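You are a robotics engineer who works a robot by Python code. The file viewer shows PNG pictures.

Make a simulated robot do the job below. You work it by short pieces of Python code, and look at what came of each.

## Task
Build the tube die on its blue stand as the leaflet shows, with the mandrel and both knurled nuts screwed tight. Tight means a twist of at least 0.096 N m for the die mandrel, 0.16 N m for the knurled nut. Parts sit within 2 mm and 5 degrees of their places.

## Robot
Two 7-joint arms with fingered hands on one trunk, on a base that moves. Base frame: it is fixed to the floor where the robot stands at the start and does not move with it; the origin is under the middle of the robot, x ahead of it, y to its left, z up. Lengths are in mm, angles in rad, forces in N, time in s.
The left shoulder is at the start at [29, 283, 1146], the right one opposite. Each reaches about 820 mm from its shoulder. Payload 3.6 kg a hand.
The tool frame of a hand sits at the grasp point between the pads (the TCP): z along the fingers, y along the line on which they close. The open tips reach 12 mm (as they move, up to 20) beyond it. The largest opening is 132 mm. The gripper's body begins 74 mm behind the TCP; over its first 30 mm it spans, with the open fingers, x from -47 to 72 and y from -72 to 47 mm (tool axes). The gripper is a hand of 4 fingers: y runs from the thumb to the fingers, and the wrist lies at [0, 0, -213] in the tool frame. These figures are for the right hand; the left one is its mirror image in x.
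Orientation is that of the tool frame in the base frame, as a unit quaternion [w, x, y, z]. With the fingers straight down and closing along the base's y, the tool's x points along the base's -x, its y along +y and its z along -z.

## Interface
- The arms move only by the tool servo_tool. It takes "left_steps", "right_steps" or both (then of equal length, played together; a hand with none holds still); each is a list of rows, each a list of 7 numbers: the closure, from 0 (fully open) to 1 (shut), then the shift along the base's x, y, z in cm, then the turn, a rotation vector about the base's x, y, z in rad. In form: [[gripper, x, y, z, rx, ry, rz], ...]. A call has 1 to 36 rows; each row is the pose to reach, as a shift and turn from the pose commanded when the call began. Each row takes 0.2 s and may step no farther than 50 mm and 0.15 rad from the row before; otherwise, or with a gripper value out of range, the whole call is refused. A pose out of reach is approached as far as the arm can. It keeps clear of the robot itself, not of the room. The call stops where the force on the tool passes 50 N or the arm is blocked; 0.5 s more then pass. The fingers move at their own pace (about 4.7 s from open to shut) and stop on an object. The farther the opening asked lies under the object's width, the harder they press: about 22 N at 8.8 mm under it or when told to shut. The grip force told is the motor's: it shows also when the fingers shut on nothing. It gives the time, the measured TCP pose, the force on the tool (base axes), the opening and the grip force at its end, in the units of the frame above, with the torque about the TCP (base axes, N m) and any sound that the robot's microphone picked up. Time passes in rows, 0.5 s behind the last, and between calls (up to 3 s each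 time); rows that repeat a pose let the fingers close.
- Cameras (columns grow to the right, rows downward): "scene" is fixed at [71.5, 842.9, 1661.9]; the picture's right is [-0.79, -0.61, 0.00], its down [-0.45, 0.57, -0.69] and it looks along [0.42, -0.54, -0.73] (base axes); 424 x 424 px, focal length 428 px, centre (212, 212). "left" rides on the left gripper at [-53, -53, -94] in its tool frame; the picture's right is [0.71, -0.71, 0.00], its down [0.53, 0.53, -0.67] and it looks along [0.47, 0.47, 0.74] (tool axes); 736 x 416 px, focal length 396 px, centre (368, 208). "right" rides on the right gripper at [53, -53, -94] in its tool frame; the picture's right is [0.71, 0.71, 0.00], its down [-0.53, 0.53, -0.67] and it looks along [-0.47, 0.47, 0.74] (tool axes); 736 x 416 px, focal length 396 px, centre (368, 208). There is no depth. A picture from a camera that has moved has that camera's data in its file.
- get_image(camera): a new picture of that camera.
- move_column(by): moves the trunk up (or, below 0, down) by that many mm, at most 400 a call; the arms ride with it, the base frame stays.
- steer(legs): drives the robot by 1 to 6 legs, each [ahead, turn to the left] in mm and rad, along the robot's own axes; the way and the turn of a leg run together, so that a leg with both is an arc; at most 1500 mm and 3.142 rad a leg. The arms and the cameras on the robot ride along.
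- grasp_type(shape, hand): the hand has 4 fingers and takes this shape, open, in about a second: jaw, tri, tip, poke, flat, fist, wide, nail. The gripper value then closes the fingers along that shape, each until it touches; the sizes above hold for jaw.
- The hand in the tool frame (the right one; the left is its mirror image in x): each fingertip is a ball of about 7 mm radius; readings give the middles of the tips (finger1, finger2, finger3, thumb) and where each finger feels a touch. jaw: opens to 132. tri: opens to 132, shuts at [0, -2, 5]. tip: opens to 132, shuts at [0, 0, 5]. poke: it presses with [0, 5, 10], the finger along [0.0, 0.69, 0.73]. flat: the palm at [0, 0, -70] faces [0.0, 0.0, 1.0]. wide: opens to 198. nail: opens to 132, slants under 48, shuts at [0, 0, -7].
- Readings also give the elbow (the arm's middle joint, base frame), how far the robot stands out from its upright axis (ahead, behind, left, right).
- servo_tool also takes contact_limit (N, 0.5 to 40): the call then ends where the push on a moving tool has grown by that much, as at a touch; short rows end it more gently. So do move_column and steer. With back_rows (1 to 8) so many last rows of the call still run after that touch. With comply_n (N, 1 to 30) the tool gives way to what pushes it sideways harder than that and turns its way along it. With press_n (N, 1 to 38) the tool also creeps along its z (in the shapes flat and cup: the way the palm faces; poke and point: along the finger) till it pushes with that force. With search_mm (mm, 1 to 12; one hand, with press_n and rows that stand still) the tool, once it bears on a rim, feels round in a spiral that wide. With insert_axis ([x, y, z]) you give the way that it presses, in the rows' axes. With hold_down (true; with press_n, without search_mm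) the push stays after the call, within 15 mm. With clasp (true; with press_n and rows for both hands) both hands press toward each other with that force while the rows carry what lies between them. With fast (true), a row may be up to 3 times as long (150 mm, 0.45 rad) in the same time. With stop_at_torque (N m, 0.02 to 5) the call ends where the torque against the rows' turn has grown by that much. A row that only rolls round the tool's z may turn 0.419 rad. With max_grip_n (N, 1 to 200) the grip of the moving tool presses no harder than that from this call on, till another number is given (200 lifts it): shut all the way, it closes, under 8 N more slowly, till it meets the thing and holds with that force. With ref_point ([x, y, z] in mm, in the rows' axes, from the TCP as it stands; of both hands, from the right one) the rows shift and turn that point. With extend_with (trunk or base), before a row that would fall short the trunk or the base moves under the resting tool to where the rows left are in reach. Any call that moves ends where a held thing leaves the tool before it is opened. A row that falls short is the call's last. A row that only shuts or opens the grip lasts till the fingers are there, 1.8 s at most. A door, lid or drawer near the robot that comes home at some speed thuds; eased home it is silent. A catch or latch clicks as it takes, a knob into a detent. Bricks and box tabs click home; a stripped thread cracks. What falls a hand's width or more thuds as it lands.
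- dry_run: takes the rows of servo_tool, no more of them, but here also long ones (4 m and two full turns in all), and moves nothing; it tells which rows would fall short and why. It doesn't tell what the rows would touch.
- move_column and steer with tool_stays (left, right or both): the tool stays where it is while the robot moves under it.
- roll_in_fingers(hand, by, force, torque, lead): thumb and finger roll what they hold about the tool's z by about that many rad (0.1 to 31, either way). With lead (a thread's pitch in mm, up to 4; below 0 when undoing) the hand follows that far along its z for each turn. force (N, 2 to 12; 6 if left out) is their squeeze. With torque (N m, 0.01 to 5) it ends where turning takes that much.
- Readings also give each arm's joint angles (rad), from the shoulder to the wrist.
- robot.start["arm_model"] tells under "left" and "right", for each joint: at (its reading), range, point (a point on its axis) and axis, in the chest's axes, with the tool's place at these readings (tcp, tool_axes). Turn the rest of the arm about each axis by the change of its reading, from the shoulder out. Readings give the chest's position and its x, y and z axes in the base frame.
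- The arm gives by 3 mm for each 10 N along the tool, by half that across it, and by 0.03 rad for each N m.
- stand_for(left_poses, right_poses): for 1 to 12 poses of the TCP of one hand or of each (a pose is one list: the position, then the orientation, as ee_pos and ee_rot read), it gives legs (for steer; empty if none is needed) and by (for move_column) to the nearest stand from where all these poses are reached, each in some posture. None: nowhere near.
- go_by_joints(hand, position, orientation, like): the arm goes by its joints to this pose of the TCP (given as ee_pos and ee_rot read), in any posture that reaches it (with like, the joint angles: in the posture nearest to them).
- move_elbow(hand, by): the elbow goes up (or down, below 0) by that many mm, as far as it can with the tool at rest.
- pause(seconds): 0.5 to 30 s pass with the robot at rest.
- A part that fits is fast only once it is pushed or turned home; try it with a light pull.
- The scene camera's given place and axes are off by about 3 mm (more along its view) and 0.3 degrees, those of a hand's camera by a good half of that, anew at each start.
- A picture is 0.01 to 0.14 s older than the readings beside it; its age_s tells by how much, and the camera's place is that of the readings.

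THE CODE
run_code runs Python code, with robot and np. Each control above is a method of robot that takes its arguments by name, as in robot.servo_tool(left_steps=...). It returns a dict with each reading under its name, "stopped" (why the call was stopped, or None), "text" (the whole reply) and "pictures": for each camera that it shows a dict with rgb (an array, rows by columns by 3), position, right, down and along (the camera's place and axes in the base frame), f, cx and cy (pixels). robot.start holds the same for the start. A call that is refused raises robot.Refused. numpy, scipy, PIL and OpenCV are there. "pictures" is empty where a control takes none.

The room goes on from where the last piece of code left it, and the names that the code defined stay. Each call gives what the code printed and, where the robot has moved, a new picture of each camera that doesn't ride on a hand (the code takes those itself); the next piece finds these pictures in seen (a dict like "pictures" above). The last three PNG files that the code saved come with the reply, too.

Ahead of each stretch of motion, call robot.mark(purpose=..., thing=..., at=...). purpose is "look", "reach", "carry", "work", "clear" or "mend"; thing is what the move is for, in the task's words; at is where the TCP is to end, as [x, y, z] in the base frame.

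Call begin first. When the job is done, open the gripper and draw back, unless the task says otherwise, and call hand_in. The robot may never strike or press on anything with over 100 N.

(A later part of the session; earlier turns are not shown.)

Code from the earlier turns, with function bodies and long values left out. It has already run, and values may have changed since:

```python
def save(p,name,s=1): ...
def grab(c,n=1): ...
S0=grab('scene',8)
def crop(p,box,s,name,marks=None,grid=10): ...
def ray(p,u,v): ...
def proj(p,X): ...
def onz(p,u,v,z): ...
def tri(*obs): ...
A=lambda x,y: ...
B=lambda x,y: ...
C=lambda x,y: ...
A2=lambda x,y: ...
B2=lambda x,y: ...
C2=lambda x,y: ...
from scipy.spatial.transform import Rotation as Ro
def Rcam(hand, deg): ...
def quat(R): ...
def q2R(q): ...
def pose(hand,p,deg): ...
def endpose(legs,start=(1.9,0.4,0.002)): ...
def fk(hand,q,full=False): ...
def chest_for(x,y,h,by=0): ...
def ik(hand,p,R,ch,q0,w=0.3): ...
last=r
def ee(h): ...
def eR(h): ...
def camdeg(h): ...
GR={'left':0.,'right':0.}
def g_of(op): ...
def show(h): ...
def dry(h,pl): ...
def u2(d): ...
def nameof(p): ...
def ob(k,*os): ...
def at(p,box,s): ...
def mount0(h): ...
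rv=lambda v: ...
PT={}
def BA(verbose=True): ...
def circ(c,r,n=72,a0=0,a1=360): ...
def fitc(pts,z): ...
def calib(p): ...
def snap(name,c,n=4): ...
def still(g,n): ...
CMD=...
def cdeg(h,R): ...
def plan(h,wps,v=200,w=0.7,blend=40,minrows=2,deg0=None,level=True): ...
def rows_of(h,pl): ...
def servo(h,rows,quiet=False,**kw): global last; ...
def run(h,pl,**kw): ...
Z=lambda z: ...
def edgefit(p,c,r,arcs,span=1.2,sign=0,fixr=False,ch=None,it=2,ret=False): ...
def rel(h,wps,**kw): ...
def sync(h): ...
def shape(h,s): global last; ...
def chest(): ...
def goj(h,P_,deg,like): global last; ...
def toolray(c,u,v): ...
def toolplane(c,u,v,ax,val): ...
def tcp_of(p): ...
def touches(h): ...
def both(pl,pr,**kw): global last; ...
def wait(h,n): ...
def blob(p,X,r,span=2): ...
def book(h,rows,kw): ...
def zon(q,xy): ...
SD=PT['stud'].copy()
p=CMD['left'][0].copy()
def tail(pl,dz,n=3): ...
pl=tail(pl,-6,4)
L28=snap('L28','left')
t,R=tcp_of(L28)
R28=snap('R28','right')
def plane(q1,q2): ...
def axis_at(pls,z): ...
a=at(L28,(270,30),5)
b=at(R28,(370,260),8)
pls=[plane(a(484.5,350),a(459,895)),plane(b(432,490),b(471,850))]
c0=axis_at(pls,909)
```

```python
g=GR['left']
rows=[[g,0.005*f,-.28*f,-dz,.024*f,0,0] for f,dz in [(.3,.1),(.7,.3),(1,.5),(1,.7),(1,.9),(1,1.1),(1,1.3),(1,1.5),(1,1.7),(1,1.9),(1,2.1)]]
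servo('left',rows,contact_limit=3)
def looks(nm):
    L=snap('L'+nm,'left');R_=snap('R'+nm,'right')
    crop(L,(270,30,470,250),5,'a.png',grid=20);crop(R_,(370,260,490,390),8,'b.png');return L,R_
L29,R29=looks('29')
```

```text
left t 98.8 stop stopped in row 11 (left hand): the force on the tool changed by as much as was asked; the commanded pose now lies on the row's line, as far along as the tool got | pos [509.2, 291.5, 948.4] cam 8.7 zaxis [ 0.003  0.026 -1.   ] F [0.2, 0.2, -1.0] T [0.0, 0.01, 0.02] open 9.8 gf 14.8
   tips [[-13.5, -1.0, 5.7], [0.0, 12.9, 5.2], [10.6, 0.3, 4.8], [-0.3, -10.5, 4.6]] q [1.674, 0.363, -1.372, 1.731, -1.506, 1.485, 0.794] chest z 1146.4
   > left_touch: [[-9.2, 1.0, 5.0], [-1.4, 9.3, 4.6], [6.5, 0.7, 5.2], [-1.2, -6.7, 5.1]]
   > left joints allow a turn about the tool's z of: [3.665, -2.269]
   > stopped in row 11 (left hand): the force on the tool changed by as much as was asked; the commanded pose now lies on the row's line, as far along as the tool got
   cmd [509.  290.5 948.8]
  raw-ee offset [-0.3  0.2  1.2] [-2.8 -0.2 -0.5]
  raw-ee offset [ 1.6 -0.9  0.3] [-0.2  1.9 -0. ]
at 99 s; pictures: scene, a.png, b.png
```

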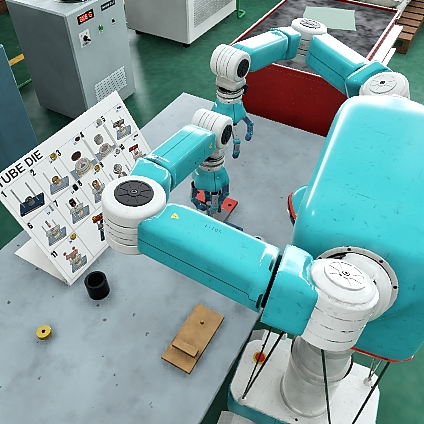

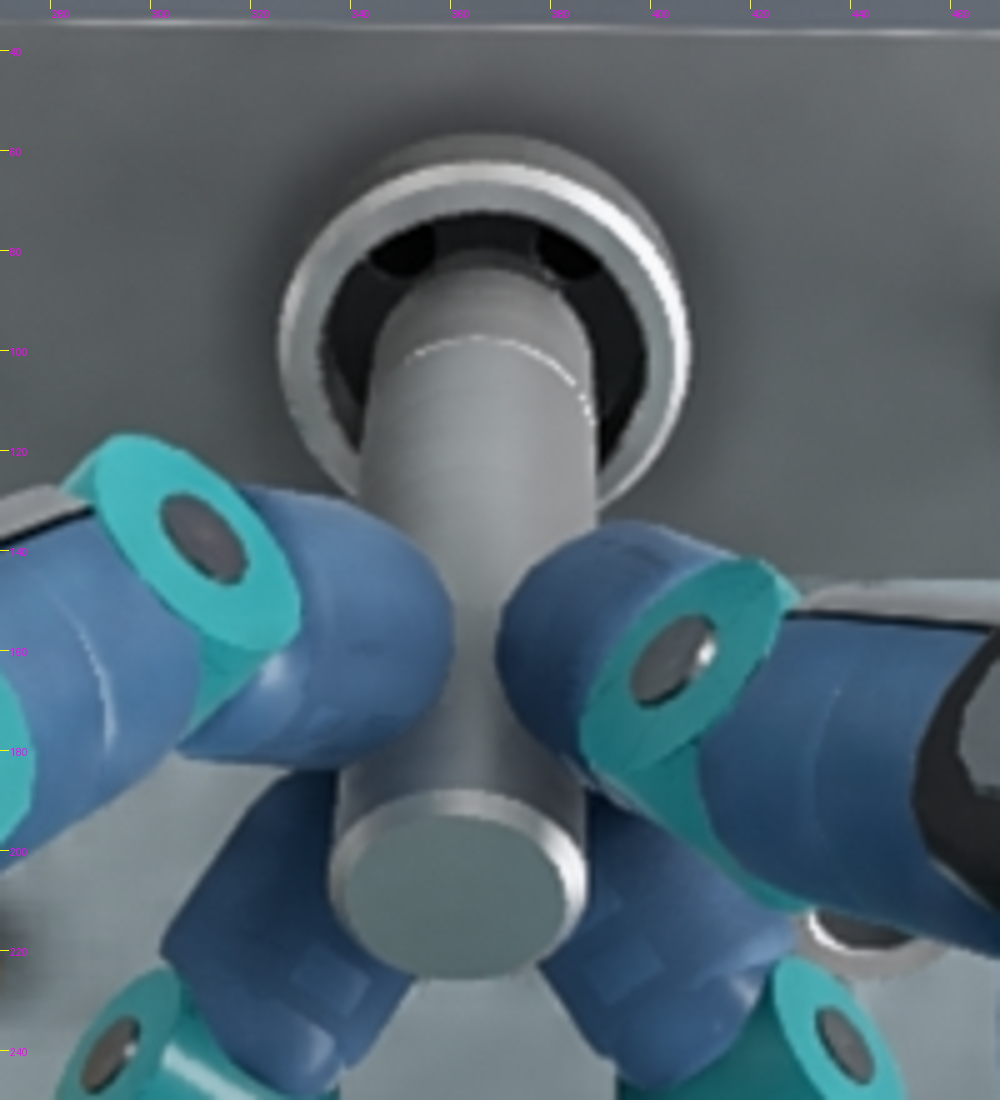

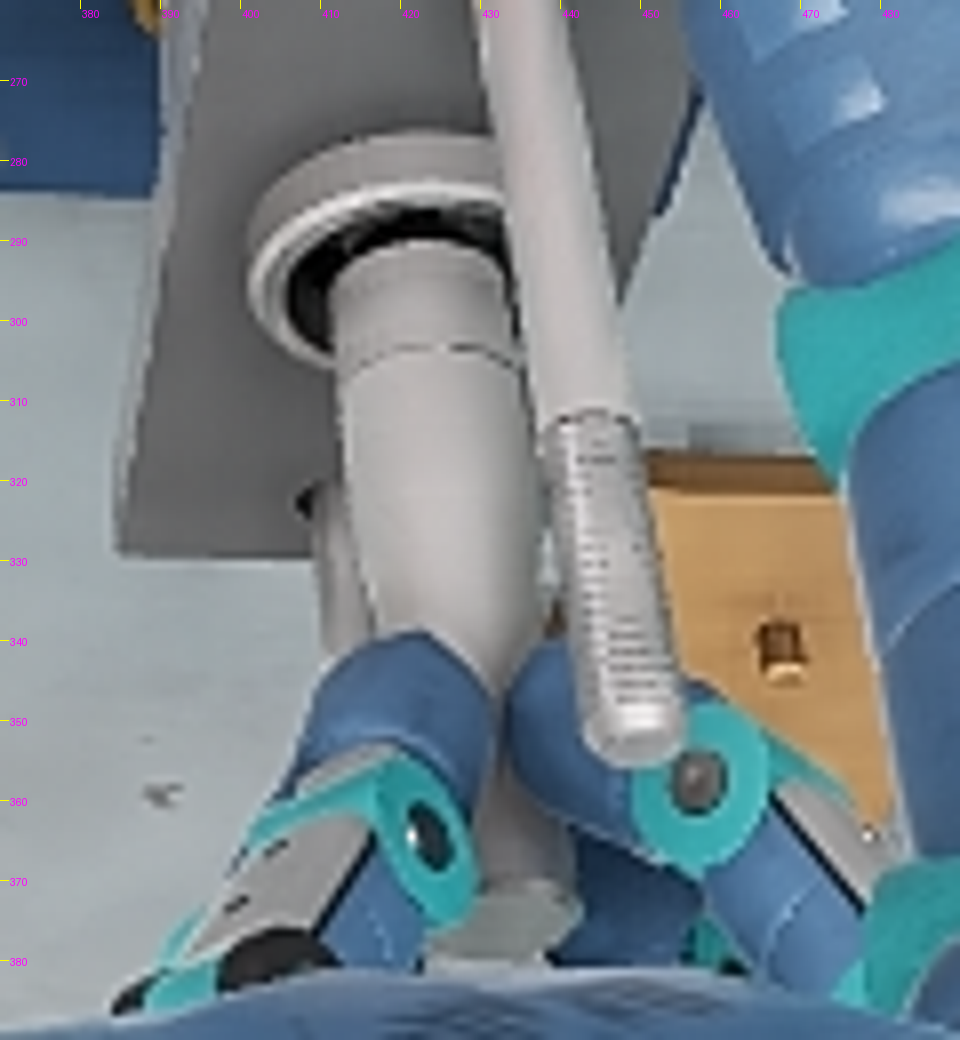

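```python
robot.mark(purpose='work',thing='die mandrel',at=[509.5,293,944])
g=GR['left'];rp=CMD['left'][1]@[-1.4,1.2,5];print(rp)
n=24;sp=np.minimum(1,np.minimum(np.arange(1,n+1),np.arange(n,0,-1))/3);s=np.cumsum(sp)/sp.sum()
rows=[[g,0,0,0,0,0,float(-np.pi*u)] for u in s]
servo('left',rows,press_n=3,stop_at_torque=0.12,ref_point=[float(x) for x in rp],insert_axis=[0,0,-1])
L30,R30=looks('30')
```

```text
[-0.122  1.962 -4.953]
left t 104.1 stop None | pos [509.7, 295.6, 947.9] cam -171.3 zaxis [-0.004 -0.018 -1.   ] F [-0.5, 0.1, 1.8] T [0.01, -0.03, 0.02] open 10.2 gf 14.8
   tips [[-13.5, -1.0, 5.7], [-0.2, 12.1, 5.0], [10.6, 0.3, 4.8], [-0.3, -10.9, 4.9]] q [1.616, 0.391, -1.325, 1.761, -1.536, 1.492, -2.358] chest z 1146.4
   > left_touch: [[-9.3, 1.3, 4.2], [-1.0, 8.8, 4.9], [7.4, 1.1, 5.1], [-0.7, -6.6, 4.8]]
   > left joints allow a turn about the tool's z of: [0.524, -5.411]
   cmd [511.7 295.4 947.9]
  raw-ee offset [-1.9  0.7  0.5] [-2.3 -2.7  1.3]
  raw-ee offset [ 1.5 -0.9  0.2] [-0.1  1.8  0. ]
at 104 s; pictures: scene, a.png, b.png
```

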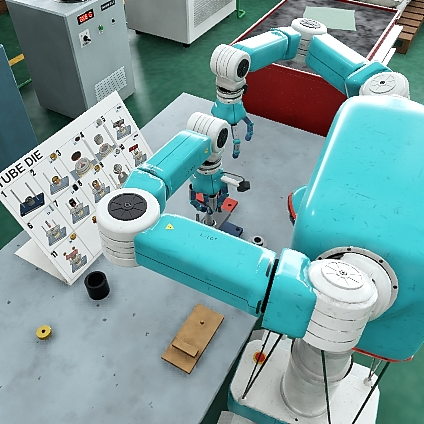

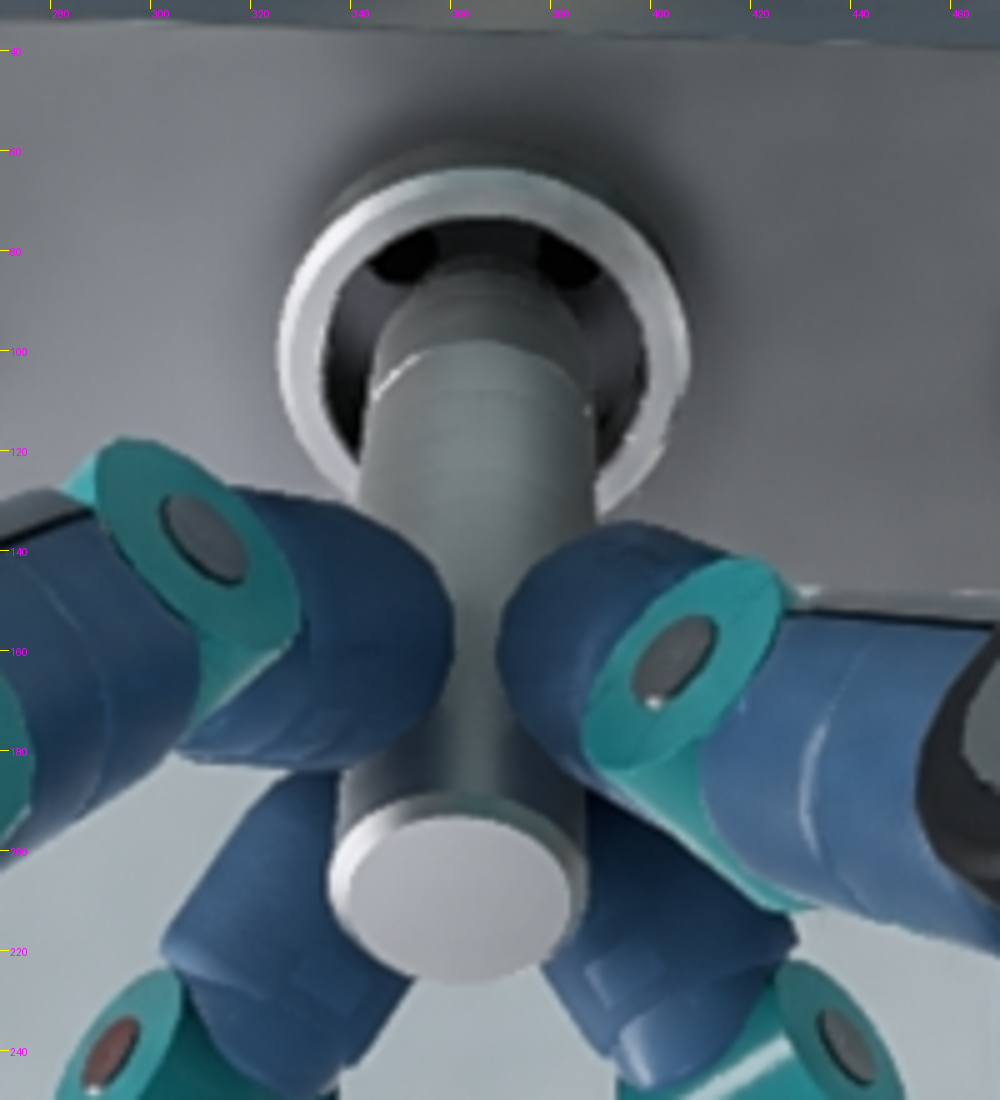

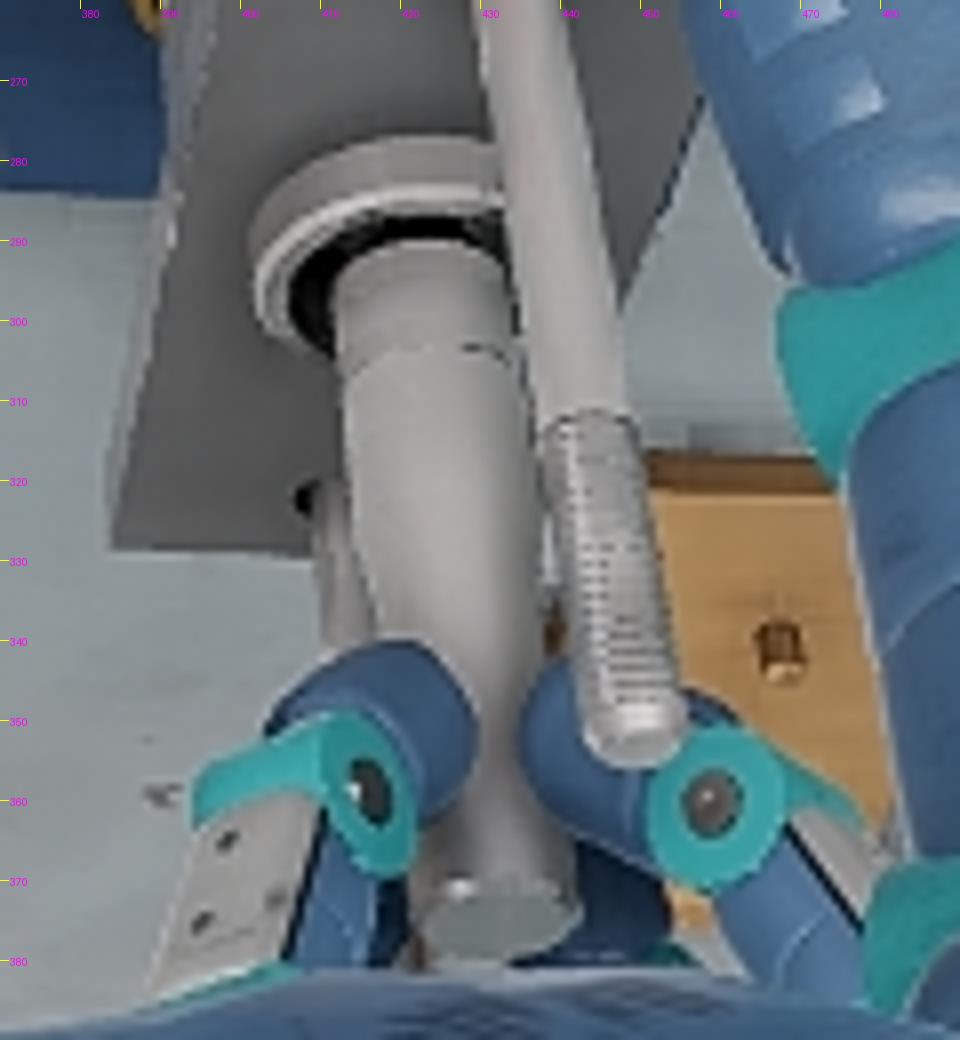

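```python
def sync(h):
    p=robot.get_image(camera=h)['pictures'][h];t,M=mount0(h)
    Rb=np.stack([p['right'],p['down'],p['along']],1)@M.T;R=Ro.from_matrix([Rb,eR(h)]).mean().as_matrix()
    o=np.array([-.3,1.3,.4]) if h=='left' else np.array([.8,-1.3,.7])
    CMD[h]=[(ee(h)+p['position']-o-R@t)/2,R]
sync('left');p,R=CMD['left'];ax=p+R@[-1.3,.9,5];print(p,ax)
shape('left','tip')
run('left',plan('left',[((ax[0],ax[1],p[2]),-171.5,g_of(24))],v=20),quiet=True)
servo('left',still(g_of(24),2))
L31,R31=looks('31');t,R=tcp_of(L31)
crop(L31,(270,30,470,250),5,'a.png',marks=[circ(t+R@[0,0,-7],6),circ(t+R@[0,0,58],16.3)],grid=20)
```

```text
[508.945 295.274 947.987] [508.887 293.599 943.019]
left t 105.0 stop None | pos [509.6, 295.2, 947.5] cam -171.3 zaxis [-0.004 -0.018 -1.   ] F [0.0, 0.3, -0.1] T [0.0, 0.03, -0.01] open 124.1 gf 0.0
   tips [[-91.1, 0.5, -5.4], [0.1, 66.4, 7.5], [88.4, -0.2, -3.8], [-0.8, -70.0, 5.7]] q [1.614, 0.391, -1.325, 1.759, -1.536, 1.492, -2.358] chest z 1146.4
Traceback (most recent call last):
  File "code55", line 9, in <module>
    run('left',plan('left',[((ax[0],ax[1],p[2]),-171.5,g_of(24))],v=20),quiet=True)
    ~~~^^^^^^^^^^^^^^^^^^^^^^^^^^^^^^^^^^^^^^^^^^^^^^^^^^^^^^^^^^^^^^^^^^^^^^^^^^^^
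  File "code16", line 44, in run
    r=servo(h,rows_of(h,a),**kw)
  File "code16", line 38, in servo
    last=robot.servo_tool(**{h+'_steps':rows},**kw);book(h,rows,kw)
Refused: row 1 steps farther than a row can; nothing moved
at 107 s; pictures: scene
```

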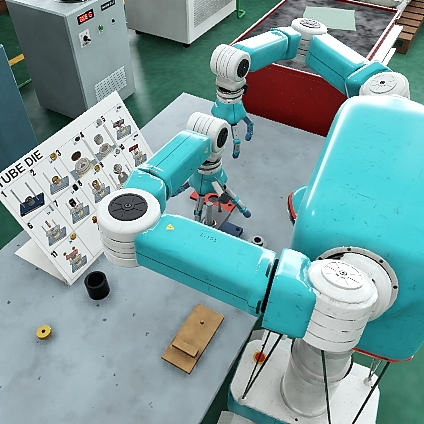

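```python
print(last['text']);print(CMD['left'][0],cdeg('left',CMD['left'][1]),GR)
L31,R31=looks('31');save(L31,'c.png',2)
```

```text
clock: 106.8
left_ee_pos: [509.4, 293.6, 946.5]
left_ee_rot: [0.008, 0.99, 0.143, -0.004]
left_ft_force: [0.0, -1.1, 1.3]
left_wrist_torque: [0.03, 0.03, 0.02]
left_opening: 122.0
left_grasp_force: 0.0
left_shape: tip
left_fingertips: [[-95.1, -0.1, -8.1], [0.1, 62.2, 7.6], [92.9, 0.2, -6.9], [0.1, -63.5, 6.0]]
left_joint angles: [1.609, 0.384, -1.319, 1.752, -1.541, 1.503, -3.011]
left_elbow: [435.3, 577.2, 1172.8]
left hand out of reach, approached as far as the arm can: row 6 (row 6: joint 7 at its end (1 is at the shoulder); short by 0.0 mm and 0.052 rad)
right_ee_pos: [593.3, 109.8, 989.7]
right_ee_rot: [0.001, -0.477, 0.879, 0.003]
right_ft_force: [-0.6, -0.6, 0.5]
right_wrist_torque: [0.01, 0.02, 0.0]
right_opening: 99.4
right_grasp_force: 0.0
right_shape: jaw
right_fingertips: [[55.6, -0.3, 6.4], [-0.1, 56.0, 5.3], [-55.3, 0.1, 5.9], [0.1, -56.0, 5.3]]
right_joint angles: [1.272, 1.087, -0.974, 2.105, 1.644, -1.703, -1.019]
right_elbow: [556.1, -173.7, 1163.9]
left joints allow a turn about the tool's z of: [0.0, -5.934]
trunk travel left (down, up): [-423.0, 252.0]
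robot x, y, heading: [160.3, 224.3, 0.265]
stands out: [459.0, 260.0, 352.0, 555.0]
chest position: [166.0, 225.6, 1146.5]
chest axes: [[0.9641, 0.2638, -0.03], [-0.264, 0.9645, 0.0], [0.029, 0.0079, 0.9995]]
[509.05  293.86  947.541] -126.57479589163259 {'left': 0.6363636363636364, 'right': 0.24242424242424243}
  raw-ee offset [-1.8  2.6 -0. ] [ 0.6 -0.7  0.6]
  raw-ee offset [ 1.6 -0.9  0.3] [-0.2  1.7 -0. ]
at 107 s; pictures: a.png, b.png, c.png
```

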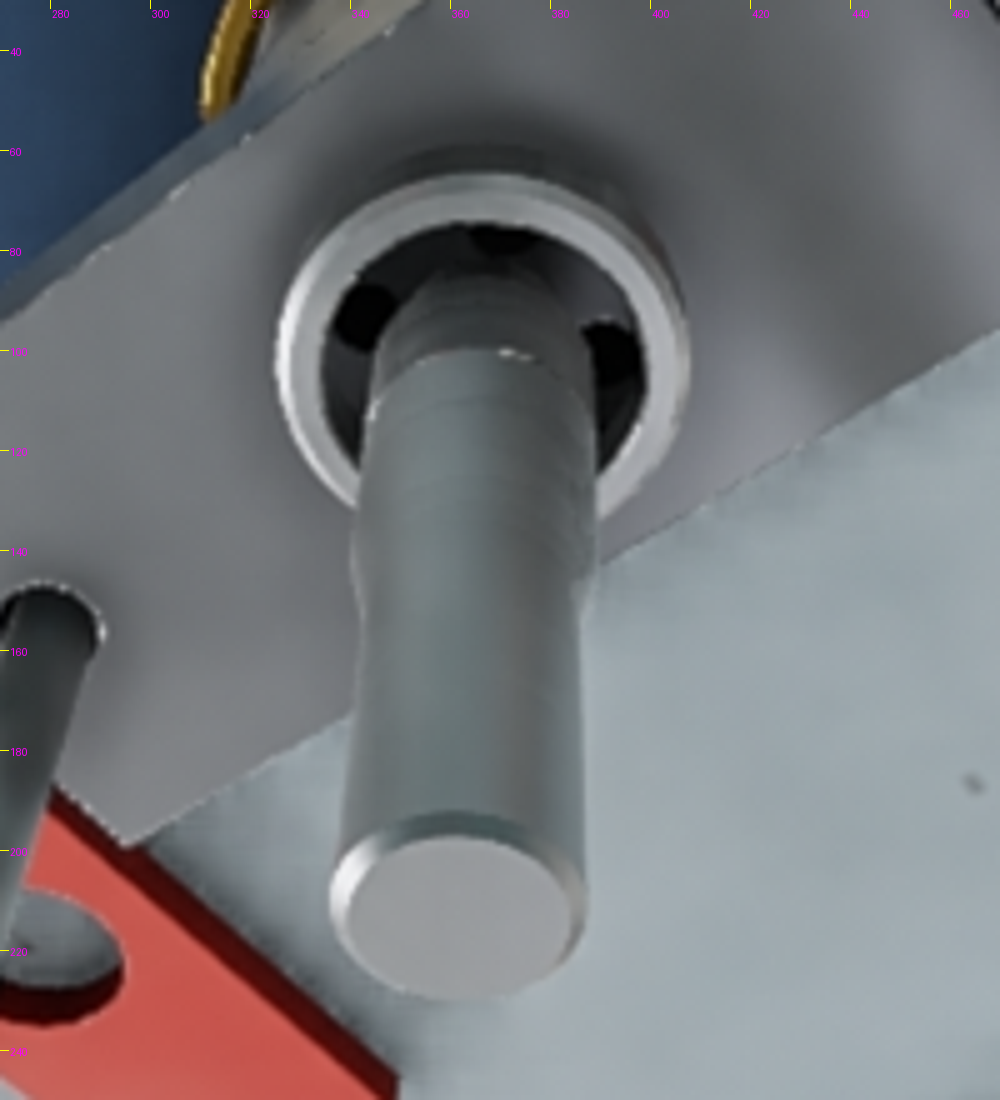

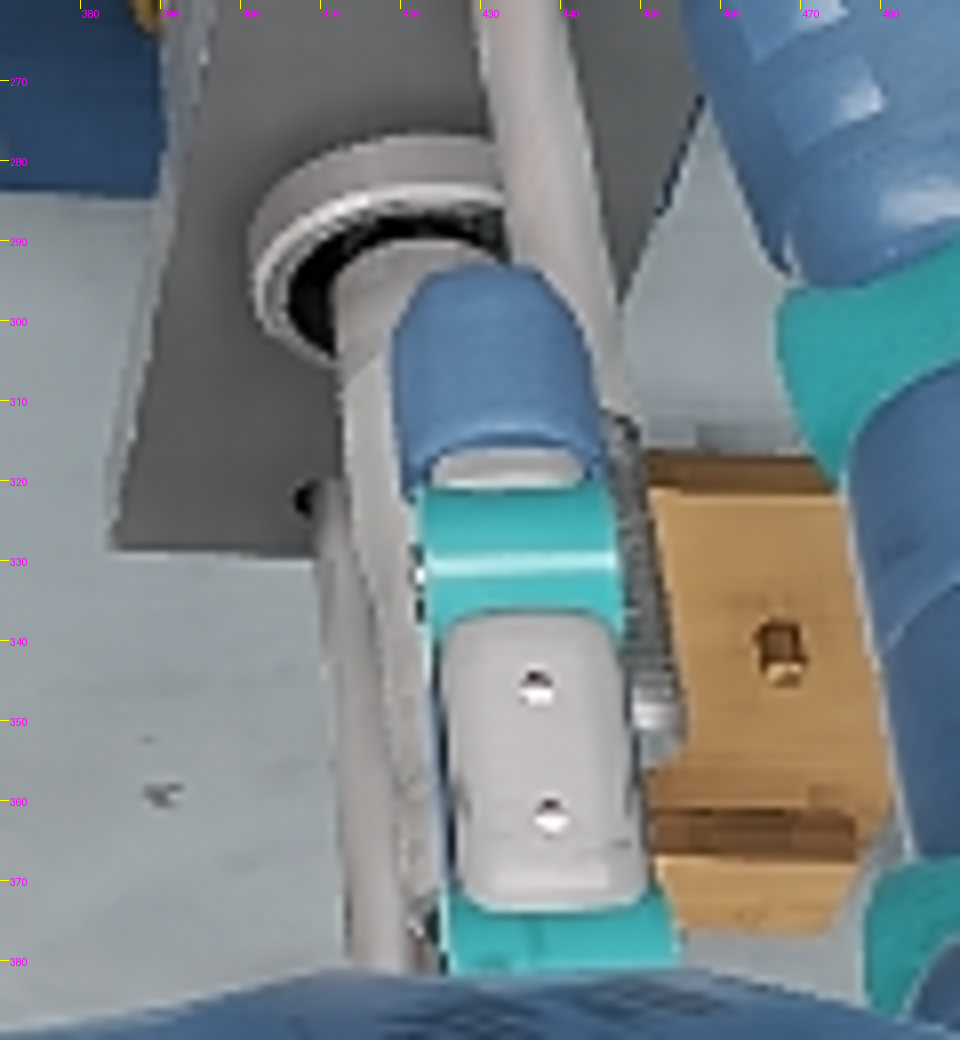

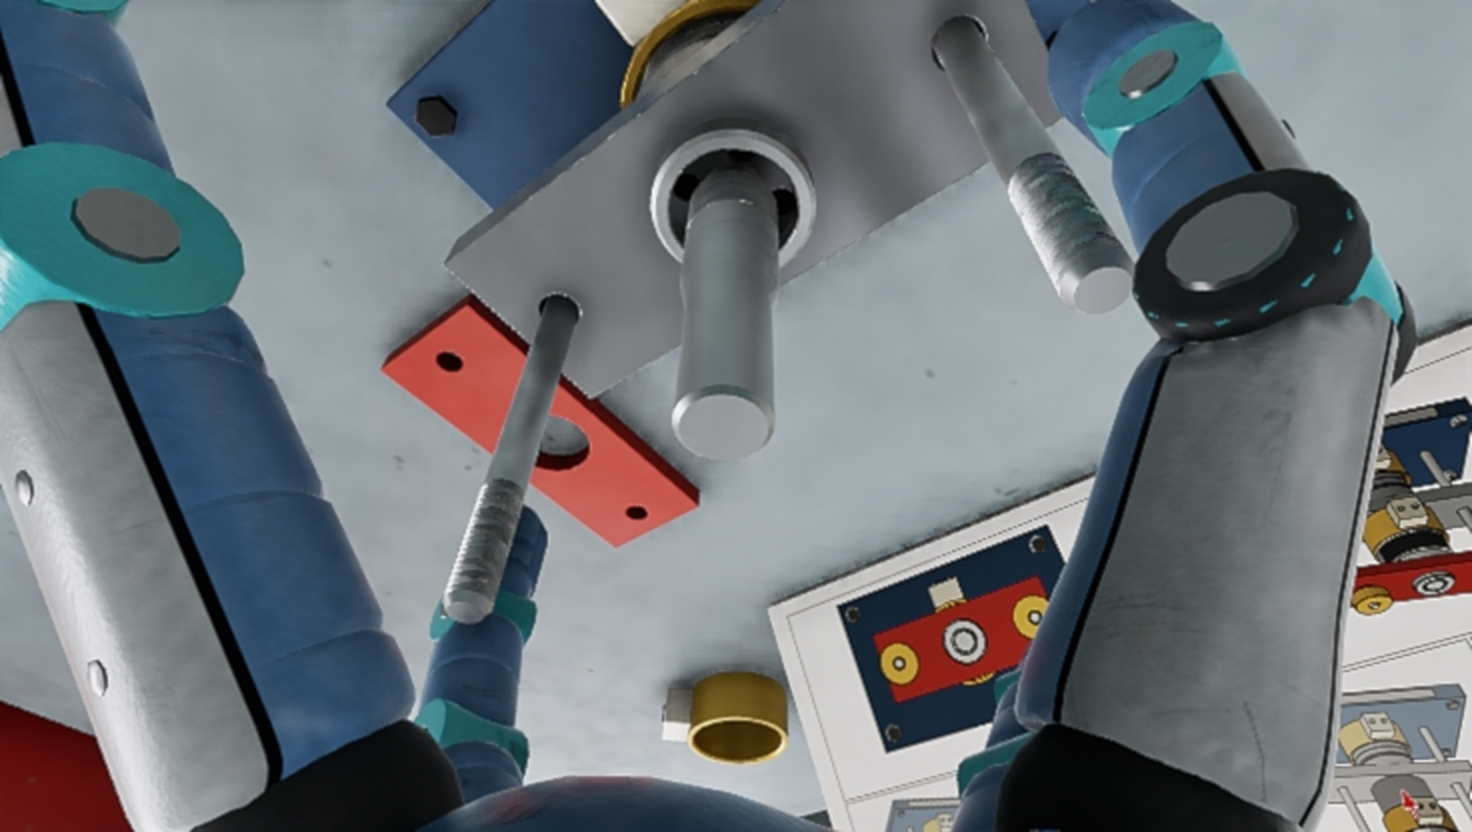

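```python
def deg0_(h):
    j=np.degrees(last[h+'_joint angles'][6]);return -25+j if h=='left' else -140-j
_plan=plan
def plan(h,wps,**kw): return _plan(h,wps,deg0=deg0_(h),**kw)
def curdeg(h):
    d=cdeg(h,CMD[h][1]);return d+360*round((deg0_(h)-d)/360)
def rel(h,wps,**kw):
    p=CMD[h][0];d=curdeg(h)
    return plan(h,[(p+np.array(dp,float),d+dd,g) for dp,dd,g in wps],level=False,**kw)
def run(h,pl,**kw):
    while pl:
        a,pl=pl[:36],pl[36:]
        r=servo(h,rows_of(h,a),**kw)
        if 'out of reach' in r['text']: sync(h);show(h);raise RuntimeError('fell short')
        if r['stopped']: break
    return r
a=at(L31,(0,0),2)
ob('bolt_nr',a(435,118));ob('red_h1',a(449.5,361.5));ob('red_h2',a(636.5,513));ob('red_c4',a(617,547));ob('red_c1',a(381,369));ob('rodL',a(1102,290));ob('rodR',a(468,611));ob('c_nr',a(386,104));ob('h2',a(738,740),C2(256,338));ob('leaf_br',a(768,608),(S0,509/3,546/3))
BA()
for k in ['adap','stud','rodL','rodR','h2','leaf_br']: print(k,PT[k].round(1))
t,R=tcp_of(L31);CMD['left']=[t,R];print(t,curdeg('left'))
print('ring',edgefit(L31,np.r_[509.5,293.3,890.5],14.5,[(-110,110)],span=1.5,sign=1))
b=at(L31,(270,30),5);print('top',tri(b(458,918),at(R30,(370,260),8)(497,925)))
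```

```text
R1 rms 0.38 [('body', [-0.1, 1.3])]
R2 rms 0.13 []
R0 rms 0.32 [('rodR', [-0.0, 1.3])]
S0 rms 0.20 []
S1 rms 0.15 []
R3 rms 0.18 []
R4 rms 0.19 []
R5 rms 0.18 []
R6 rms 0.32 []
L3 rms 0.38 []
L4 rms 0.50 [('ridge1', [-1.2, -0.3])]
L7 rms 0.32 []
L10 rms 0.46 []
L15 rms 0.13 []
R16 rms 0.23 []
L16 rms 0.28 []
R18 rms 0.21 []
R23 rms 0.24 []
R24 rms 0.40 [('nut2', [-1.3, 0.8])]
L31 rms 0.27 []
 tool right [-0.1 -1.1]
 tool right [ 0.5 -0.9]
 tool right [2.4 1.6]
 tool right [0.8 2. ]
 tool left [-1.5 -0.5]
 tool left [-1.4  0.5]
 tool left [ 0.2 -2.6]
 tool left [ 1.9 -1.6]
 tool left [-0.2 -1.2]
 tool left [ 1.3 -1.2]
scene [ 0.8  2.1  6.2 -7.1  1.5  4.4] right [-0.4 -0.1  0.7 -0.7 -1.7 -0.9 -0.6  1.3 -1.5 -0.  -1.1  0.9] left [-2.2 -1.9  0.5 -0.9  1.  -1.8  2.6 -1.4 -1.   0.2  0.6  1.2]
adap [508.4 293.  857. ]
stud [509.1 294.2 897.1]
rodL [501.8 344.1 965.4]
rodR [516.4 241.7 966.4]
h2 [828.1 120.1 827.5]
leaf_br [750.  179.2 804.5]
[509.472 294.177 946.119] -208.57445214582245
ring (array([508.72, 292.79, 890.5 ]), 13.42, 0.08, 74)
top (array([508.6, 293.2, 956.3]), [0.5, 0.5])
at 107 s; pictures: none, as the robot has not moved
```

```python
robot.mark(purpose='mend',thing='die mandrel',at=[508.6,293.1,948])
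GR['left']=0.
pl=plan('left',[((508.6,293.1,948),-171.5,0)])
pl=[(0. if i<len(pl)-3 else g_of(24),p,R) for i,(g,p,R) in enumerate(pl)]
if dry('left',pl):
    run('left',pl+[pl[-1]]*2)
L32,R32=looks('32');t,R=tcp_of(L32)
crop(L32,(270,30,470,250),5,'a.png',marks=[circ(t+R@[0,0,-8],6),circ(t+R@[0,0,58],16.3)],grid=20)
```

```text
7 rows: every row is in reach
left t 109.1 stop None | pos [507.9, 293.5, 948.6] cam -171.4 zaxis [ 0.002 -0.004 -1.   ] F [-0.5, 0.3, -0.1] T [0.01, 0.02, 0.0] open 54.4 gf 0.0
   tips [[-95.7, 0.0, -10.7], [-0.2, 28.0, 6.0], [95.9, 1.0, -9.5], [0.2, -39.8, 4.8]] q [1.625, 0.38, -1.326, 1.758, -1.538, 1.506, -2.349] chest z 1146.5
   > left_mean force: [-0.28, 0.07, 0.06]
   > right_mean force: [0.12, -0.2, -0.35]
   > left joints allow a turn about the tool's z of: [0.524, -5.411]
   cmd [508.4 293.2 948.2]
  raw-ee offset [-1.   1.3  0.5] [-1.4 -2.1 -0.2]
  raw-ee offset [ 1.5 -0.9  0.2] [-0.1  1.8  0. ]
at 110 s; pictures: scene, b.png, a.png
```

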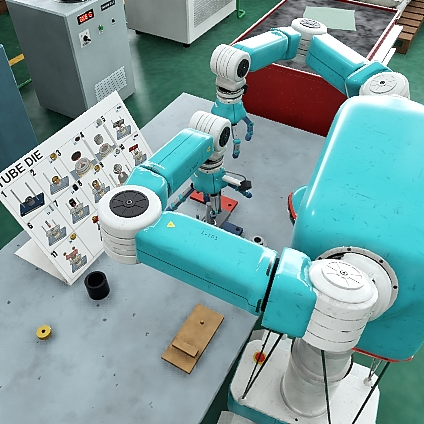

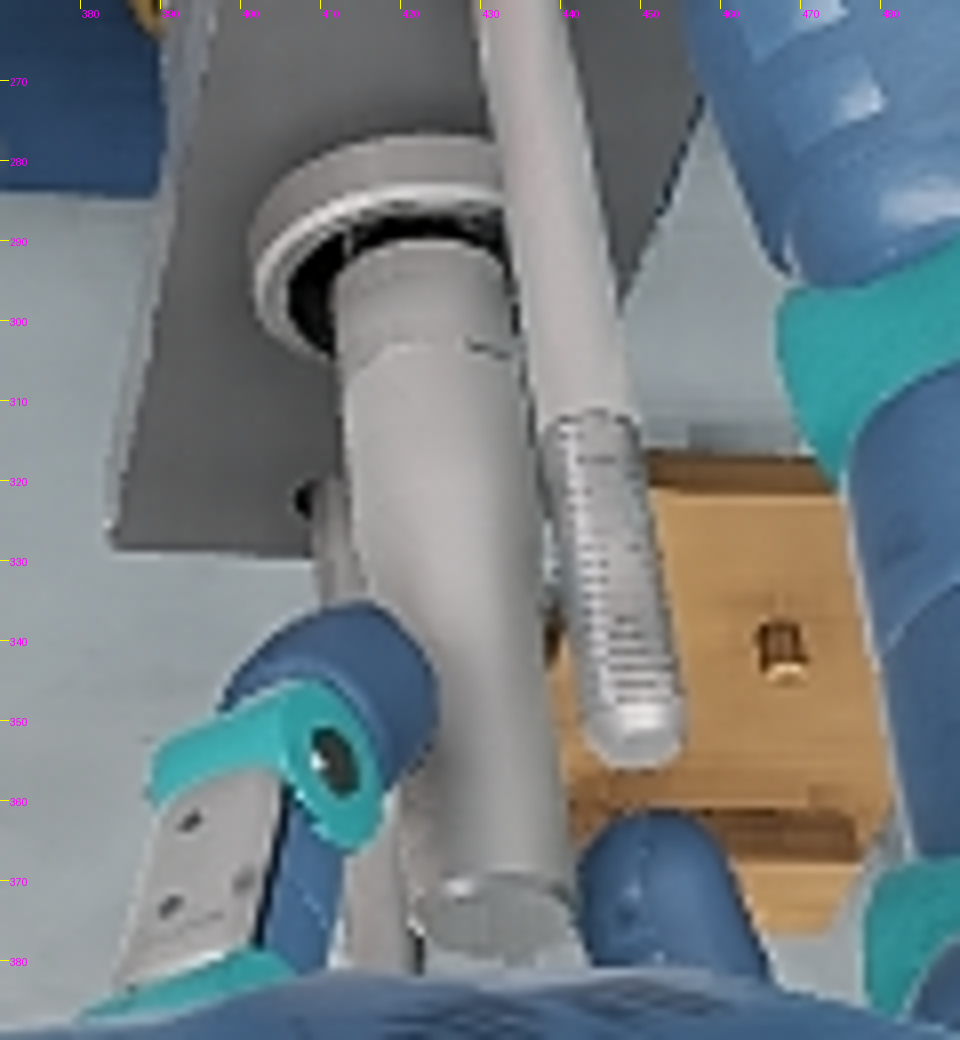

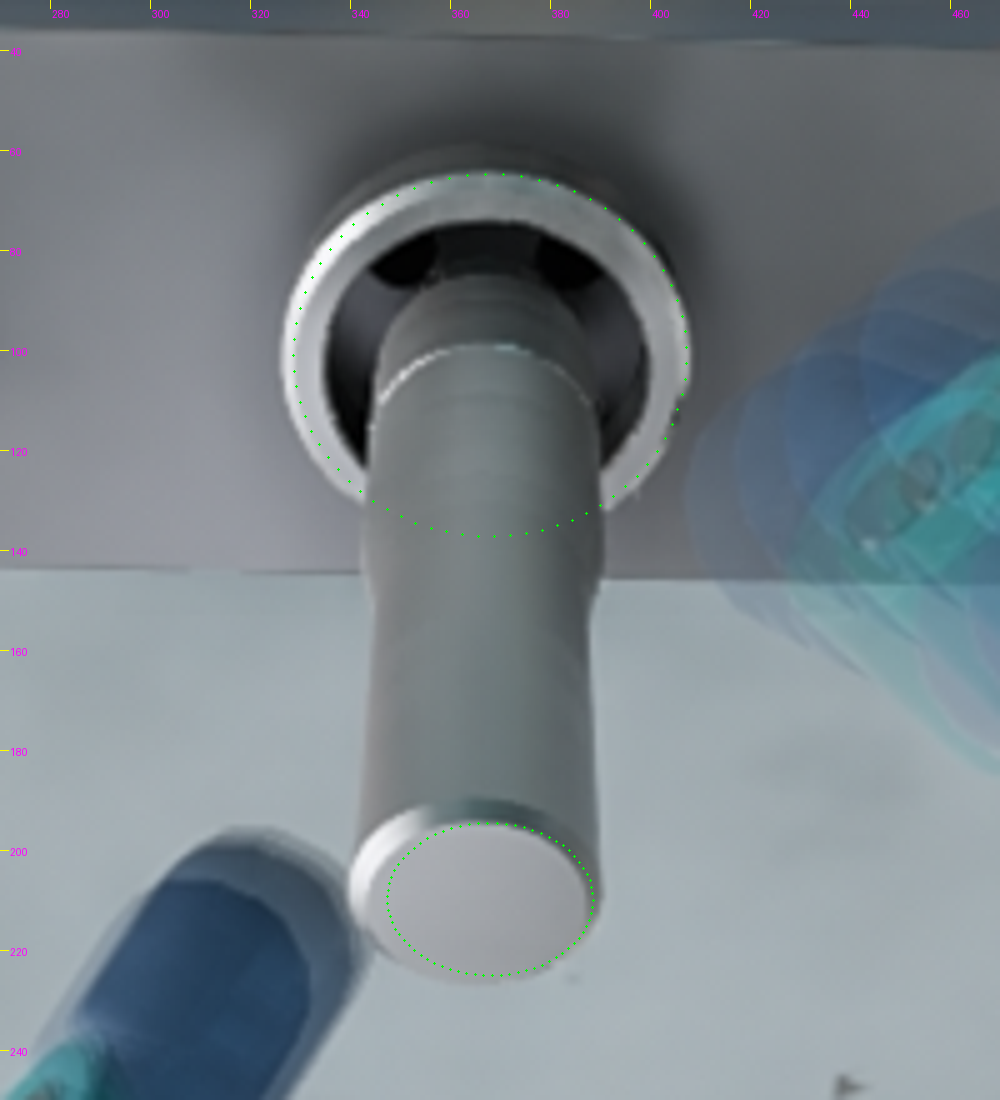

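```python
robot.mark(purpose='work',thing='die mandrel',at=[508.6,293.1,943])
def roll(h,**kw):
    global last
    last=robot.roll_in_fingers(hand=h,**kw);sync(h);GR[h]=g_of(last[h+'_opening']);show(h)
roll('left',by=26,force=8,torque=0.14,lead=1.5)
L33,R33=looks('33')
```

```text
left t 180.3 stop None | pos [510.9, 298.8, 942.3] cam -139.8 zaxis [ 0.018 -0.011 -1.   ] F [-0.6, -0.1, 0.1] T [-0.02, 0.0, -0.02] open 22.2 gf 0.0
   tips [[-96.0, -0.6, -9.2], [0.4, 19.2, 5.7], [96.3, -0.2, -10.1], [0.2, -17.7, 6.8]] q [1.604, 0.396, -1.328, 1.775, -1.569, 1.497, -1.799] chest z 1146.5
   > left_mean force: [0.4, 1.09, 0.21]
   > right_mean force: [-0.11, 0.04, -0.1]
   > fingers rolled: 19.146
   > strokes: 8
  raw-ee offset [-0.9  1.4 -0.2] [-0.3  1.4  1.2]
  raw-ee offset [ 1.5 -1.   0.2] [-0.2  1.8  0. ]
at 180 s; pictures: scene, a.png, b.png
```

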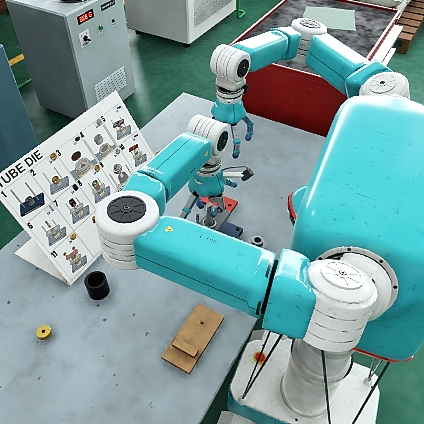

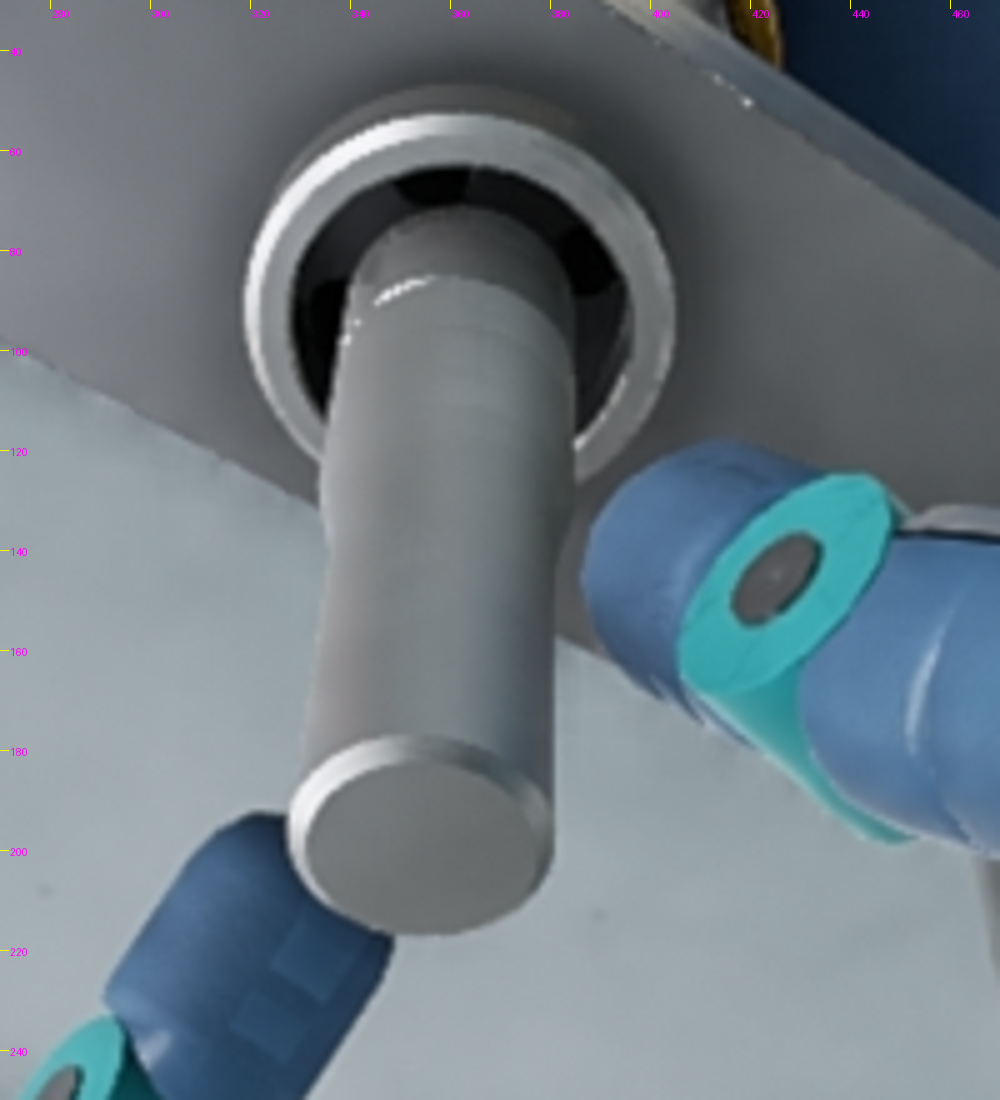

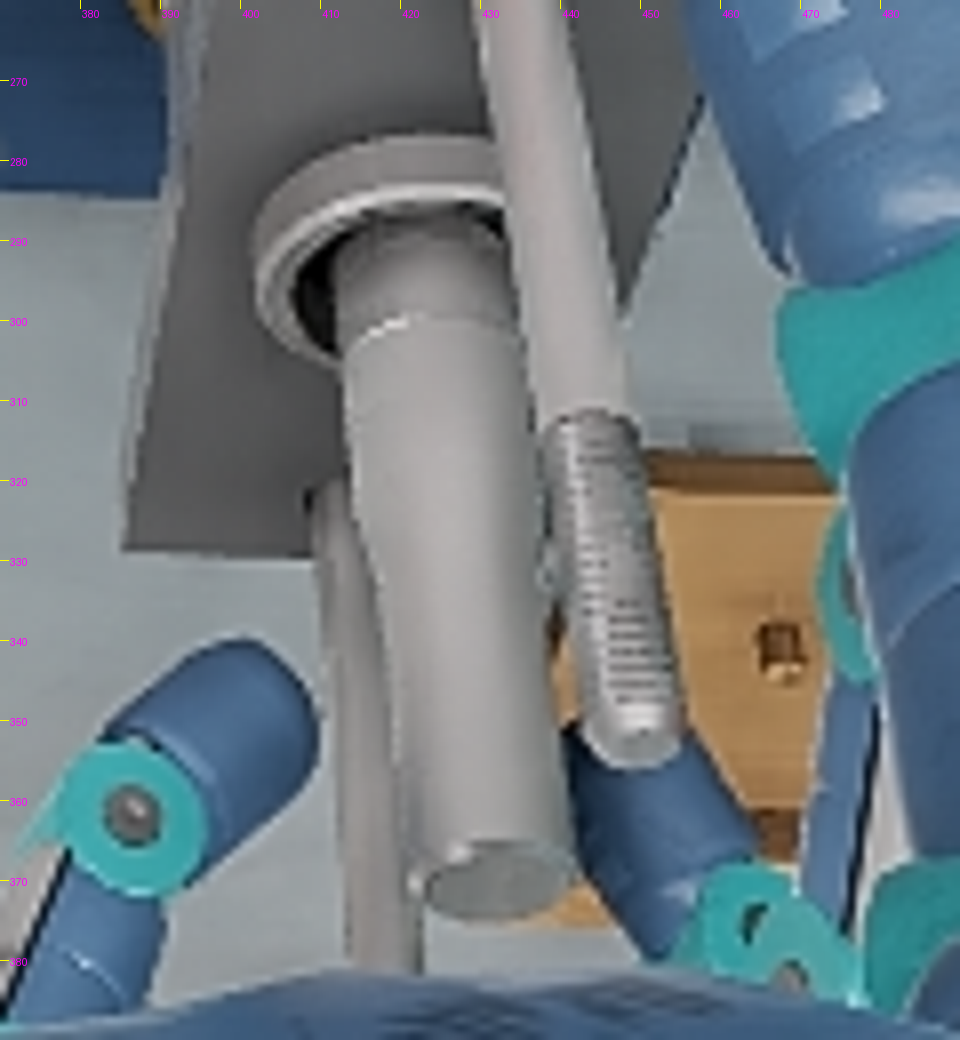

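```python
print(last['text']);print([k for k in last])
print('top',tri(at(L33,(270,30),5)(422,852),at(R33,(370,260),8)(497,886)))
save(L33,'c.png',2)
```

```text
clock: 180.3
left_ee_pos: [510.9, 298.8, 942.3]
left_ee_rot: [0.01, 0.736, 0.677, 0.003]
left_ft_force: [-0.6, -0.1, 0.1]
left_mean force: [0.4, 1.09, 0.21]
left_wrist_torque: [-0.02, 0.0, -0.02]
left_opening: 22.2
left_grasp_force: 0.0
left_shape: tip
left_fingertips: [[-96.0, -0.6, -9.2], [0.4, 19.2, 5.7], [96.3, -0.2, -10.1], [0.2, -17.7, 6.8]]
left_joint angles: [1.604, 0.396, -1.328, 1.775, -1.569, 1.497, -1.799]
left_elbow: [432.7, 580.9, 1174.8]
right_ee_pos: [593.4, 109.9, 989.7]
right_ee_rot: [0.001, -0.477, 0.879, 0.003]
right_ft_force: [0.0, -0.1, 0.1]
right_mean force: [-0.11, 0.04, -0.1]
right_wrist_torque: [0.02, -0.02, -0.01]
right_opening: 99.4
right_grasp_force: 0.1
right_shape: jaw
right_fingertips: [[55.6, -0.3, 6.4], [-0.1, 56.0, 5.3], [-55.3, 0.1, 5.9], [0.1, -56.0, 5.3]]
right_joint angles: [1.272, 1.087, -0.974, 2.105, 1.644, -1.703, -1.019]
right_elbow: [556.1, -173.7, 1163.9]
trunk travel left (down, up): [-423.0, 252.0]
robot x, y, heading: [160.3, 224.3, 0.265]
stands out: [447.0, 260.0, 354.0, 555.0]
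chest position: [166.1, 225.6, 1146.5]
chest axes: [[0.9641, 0.2638, -0.0301], [-0.264, 0.9645, 0.0], [0.029, 0.0079, 0.9995]]
fingers rolled: 19.146
strokes: 8
['stopped', 'text', 'clock', 'left_ee_pos', 'left_ee_rot', 'left_ft_force', 'left_mean force', 'left_wrist_torque', 'left_opening', 'left_grasp_force', 'left_shape', 'left_fingertips', 'left_joint angles', 'left_elbow', 'right_ee_pos', 'right_ee_rot', 'right_ft_force', 'right_mean force', 'right_wrist_torque', 'right_opening', 'right_grasp_force', 'right_shape', 'right_fingertips', 'right_joint angles', 'right_elbow', 'trunk travel left (down, up)', 'robot x, y, heading', 'stands out', 'chest position', 'chest axes', 'fingers rolled', 'strokes', 'pictures']
top (array([509.3, 292.3, 953.6]), [0.2, 0.2])
at 180 s; pictures: c.png
```

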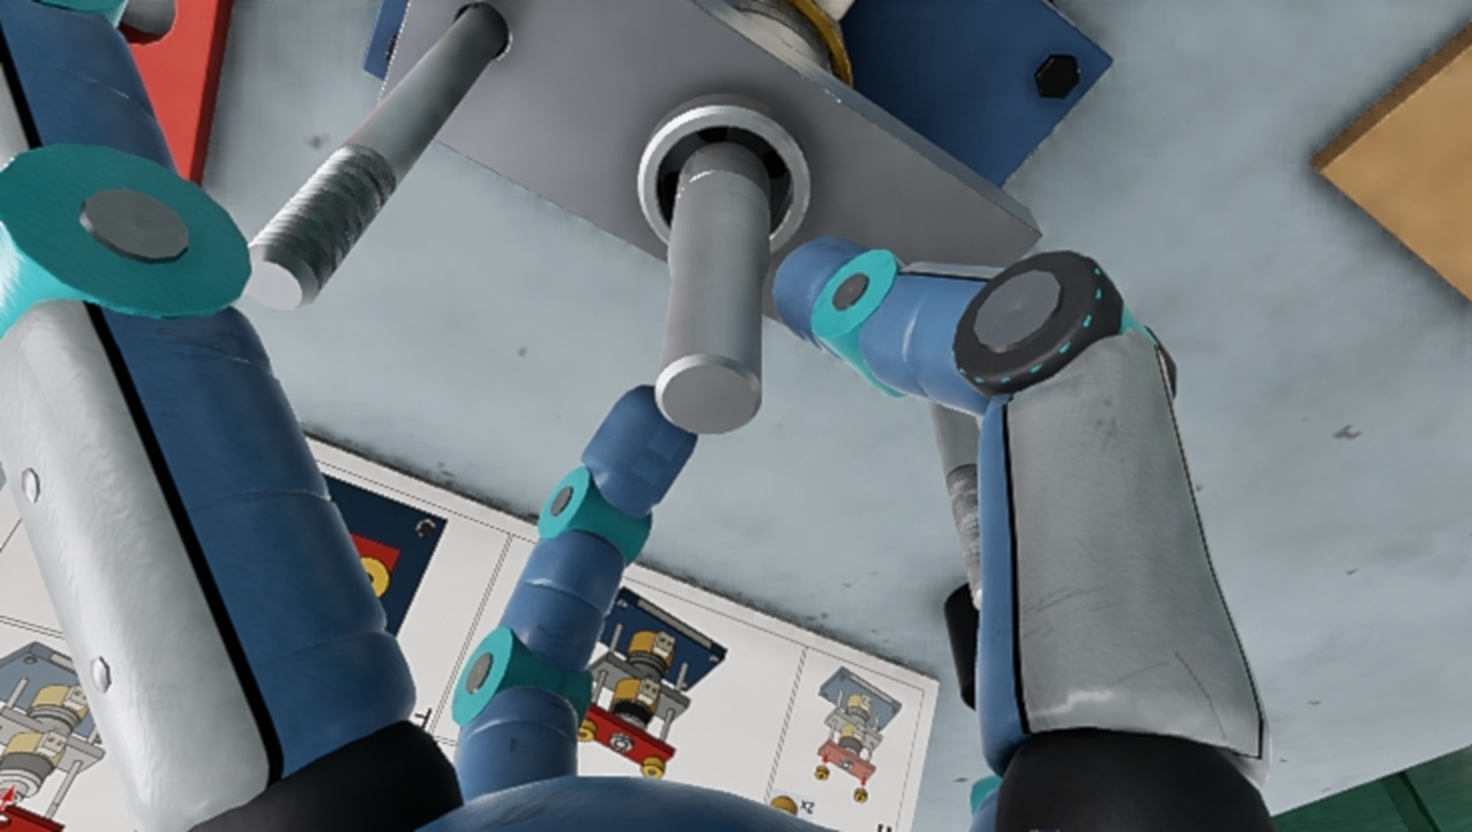

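```python
for nm,uvs in dict(op10=[(310.6,137.6)],op32=[(568/2,234/2),(426/2,300/2)],op40=[(542/2,218/2),(391/2,285/2)],op55=[(489/2,180/2),(343/2,267/2)],op132=[(271/2,38/2),(250/2,243/2)]).items():
    print(nm,[toolplane('left',u,v,1,-8.5).round(1) for u,v in uvs])
for nm,uvs in dict(op10=[(270+676/5,30+660/5)],op22=[(851/2,292/2),(1017/2,311/2)],op32=[(877/2,276/2),(1061/2,293/2)],op40=[(899/2,257/2),(1089/2,278/2)],op132=[(1200/2,38/2),(1212/2,244/2)]).items():
    print('thumb',nm,[toolplane('left',u,v,0,-9).round(1) for u,v in uvs])
```

```text
op10 [array([-28.3,  -8.5, -10.3])]
op32 [array([-36.3,  -8.5, -10.5]), array([-46.8,  -8.5, -35.4])]
op40 [array([-39.9,  -8.5, -11.3]), array([-49.8,  -8.5, -36.3])]
op55 [array([-46.8,  -8.5, -11.9]), array([-53.6,  -8.5, -37.8])]
op132 [array([-69.1,  -8.5, -16.1]), array([-59.5,  -8.5, -41.4])]
thumb op10 [array([ -9. , -21.7, -14.4])]
thumb op22 [array([ -9. , -28.1, -14.2]), array([ -9. , -44.2, -34.8])]
thumb op32 [array([ -9. , -31.8, -14.9]), array([ -9. , -48.1, -36.1])]
thumb op40 [array([ -9. , -35. , -14.6]), array([ -9. , -50.6, -36.5])]
thumb op132 [array([ -9. , -68.9, -16.4]), array([ -9. , -58.9, -41.2])]
at 180 s; pictures: none, as the robot has not moved
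```

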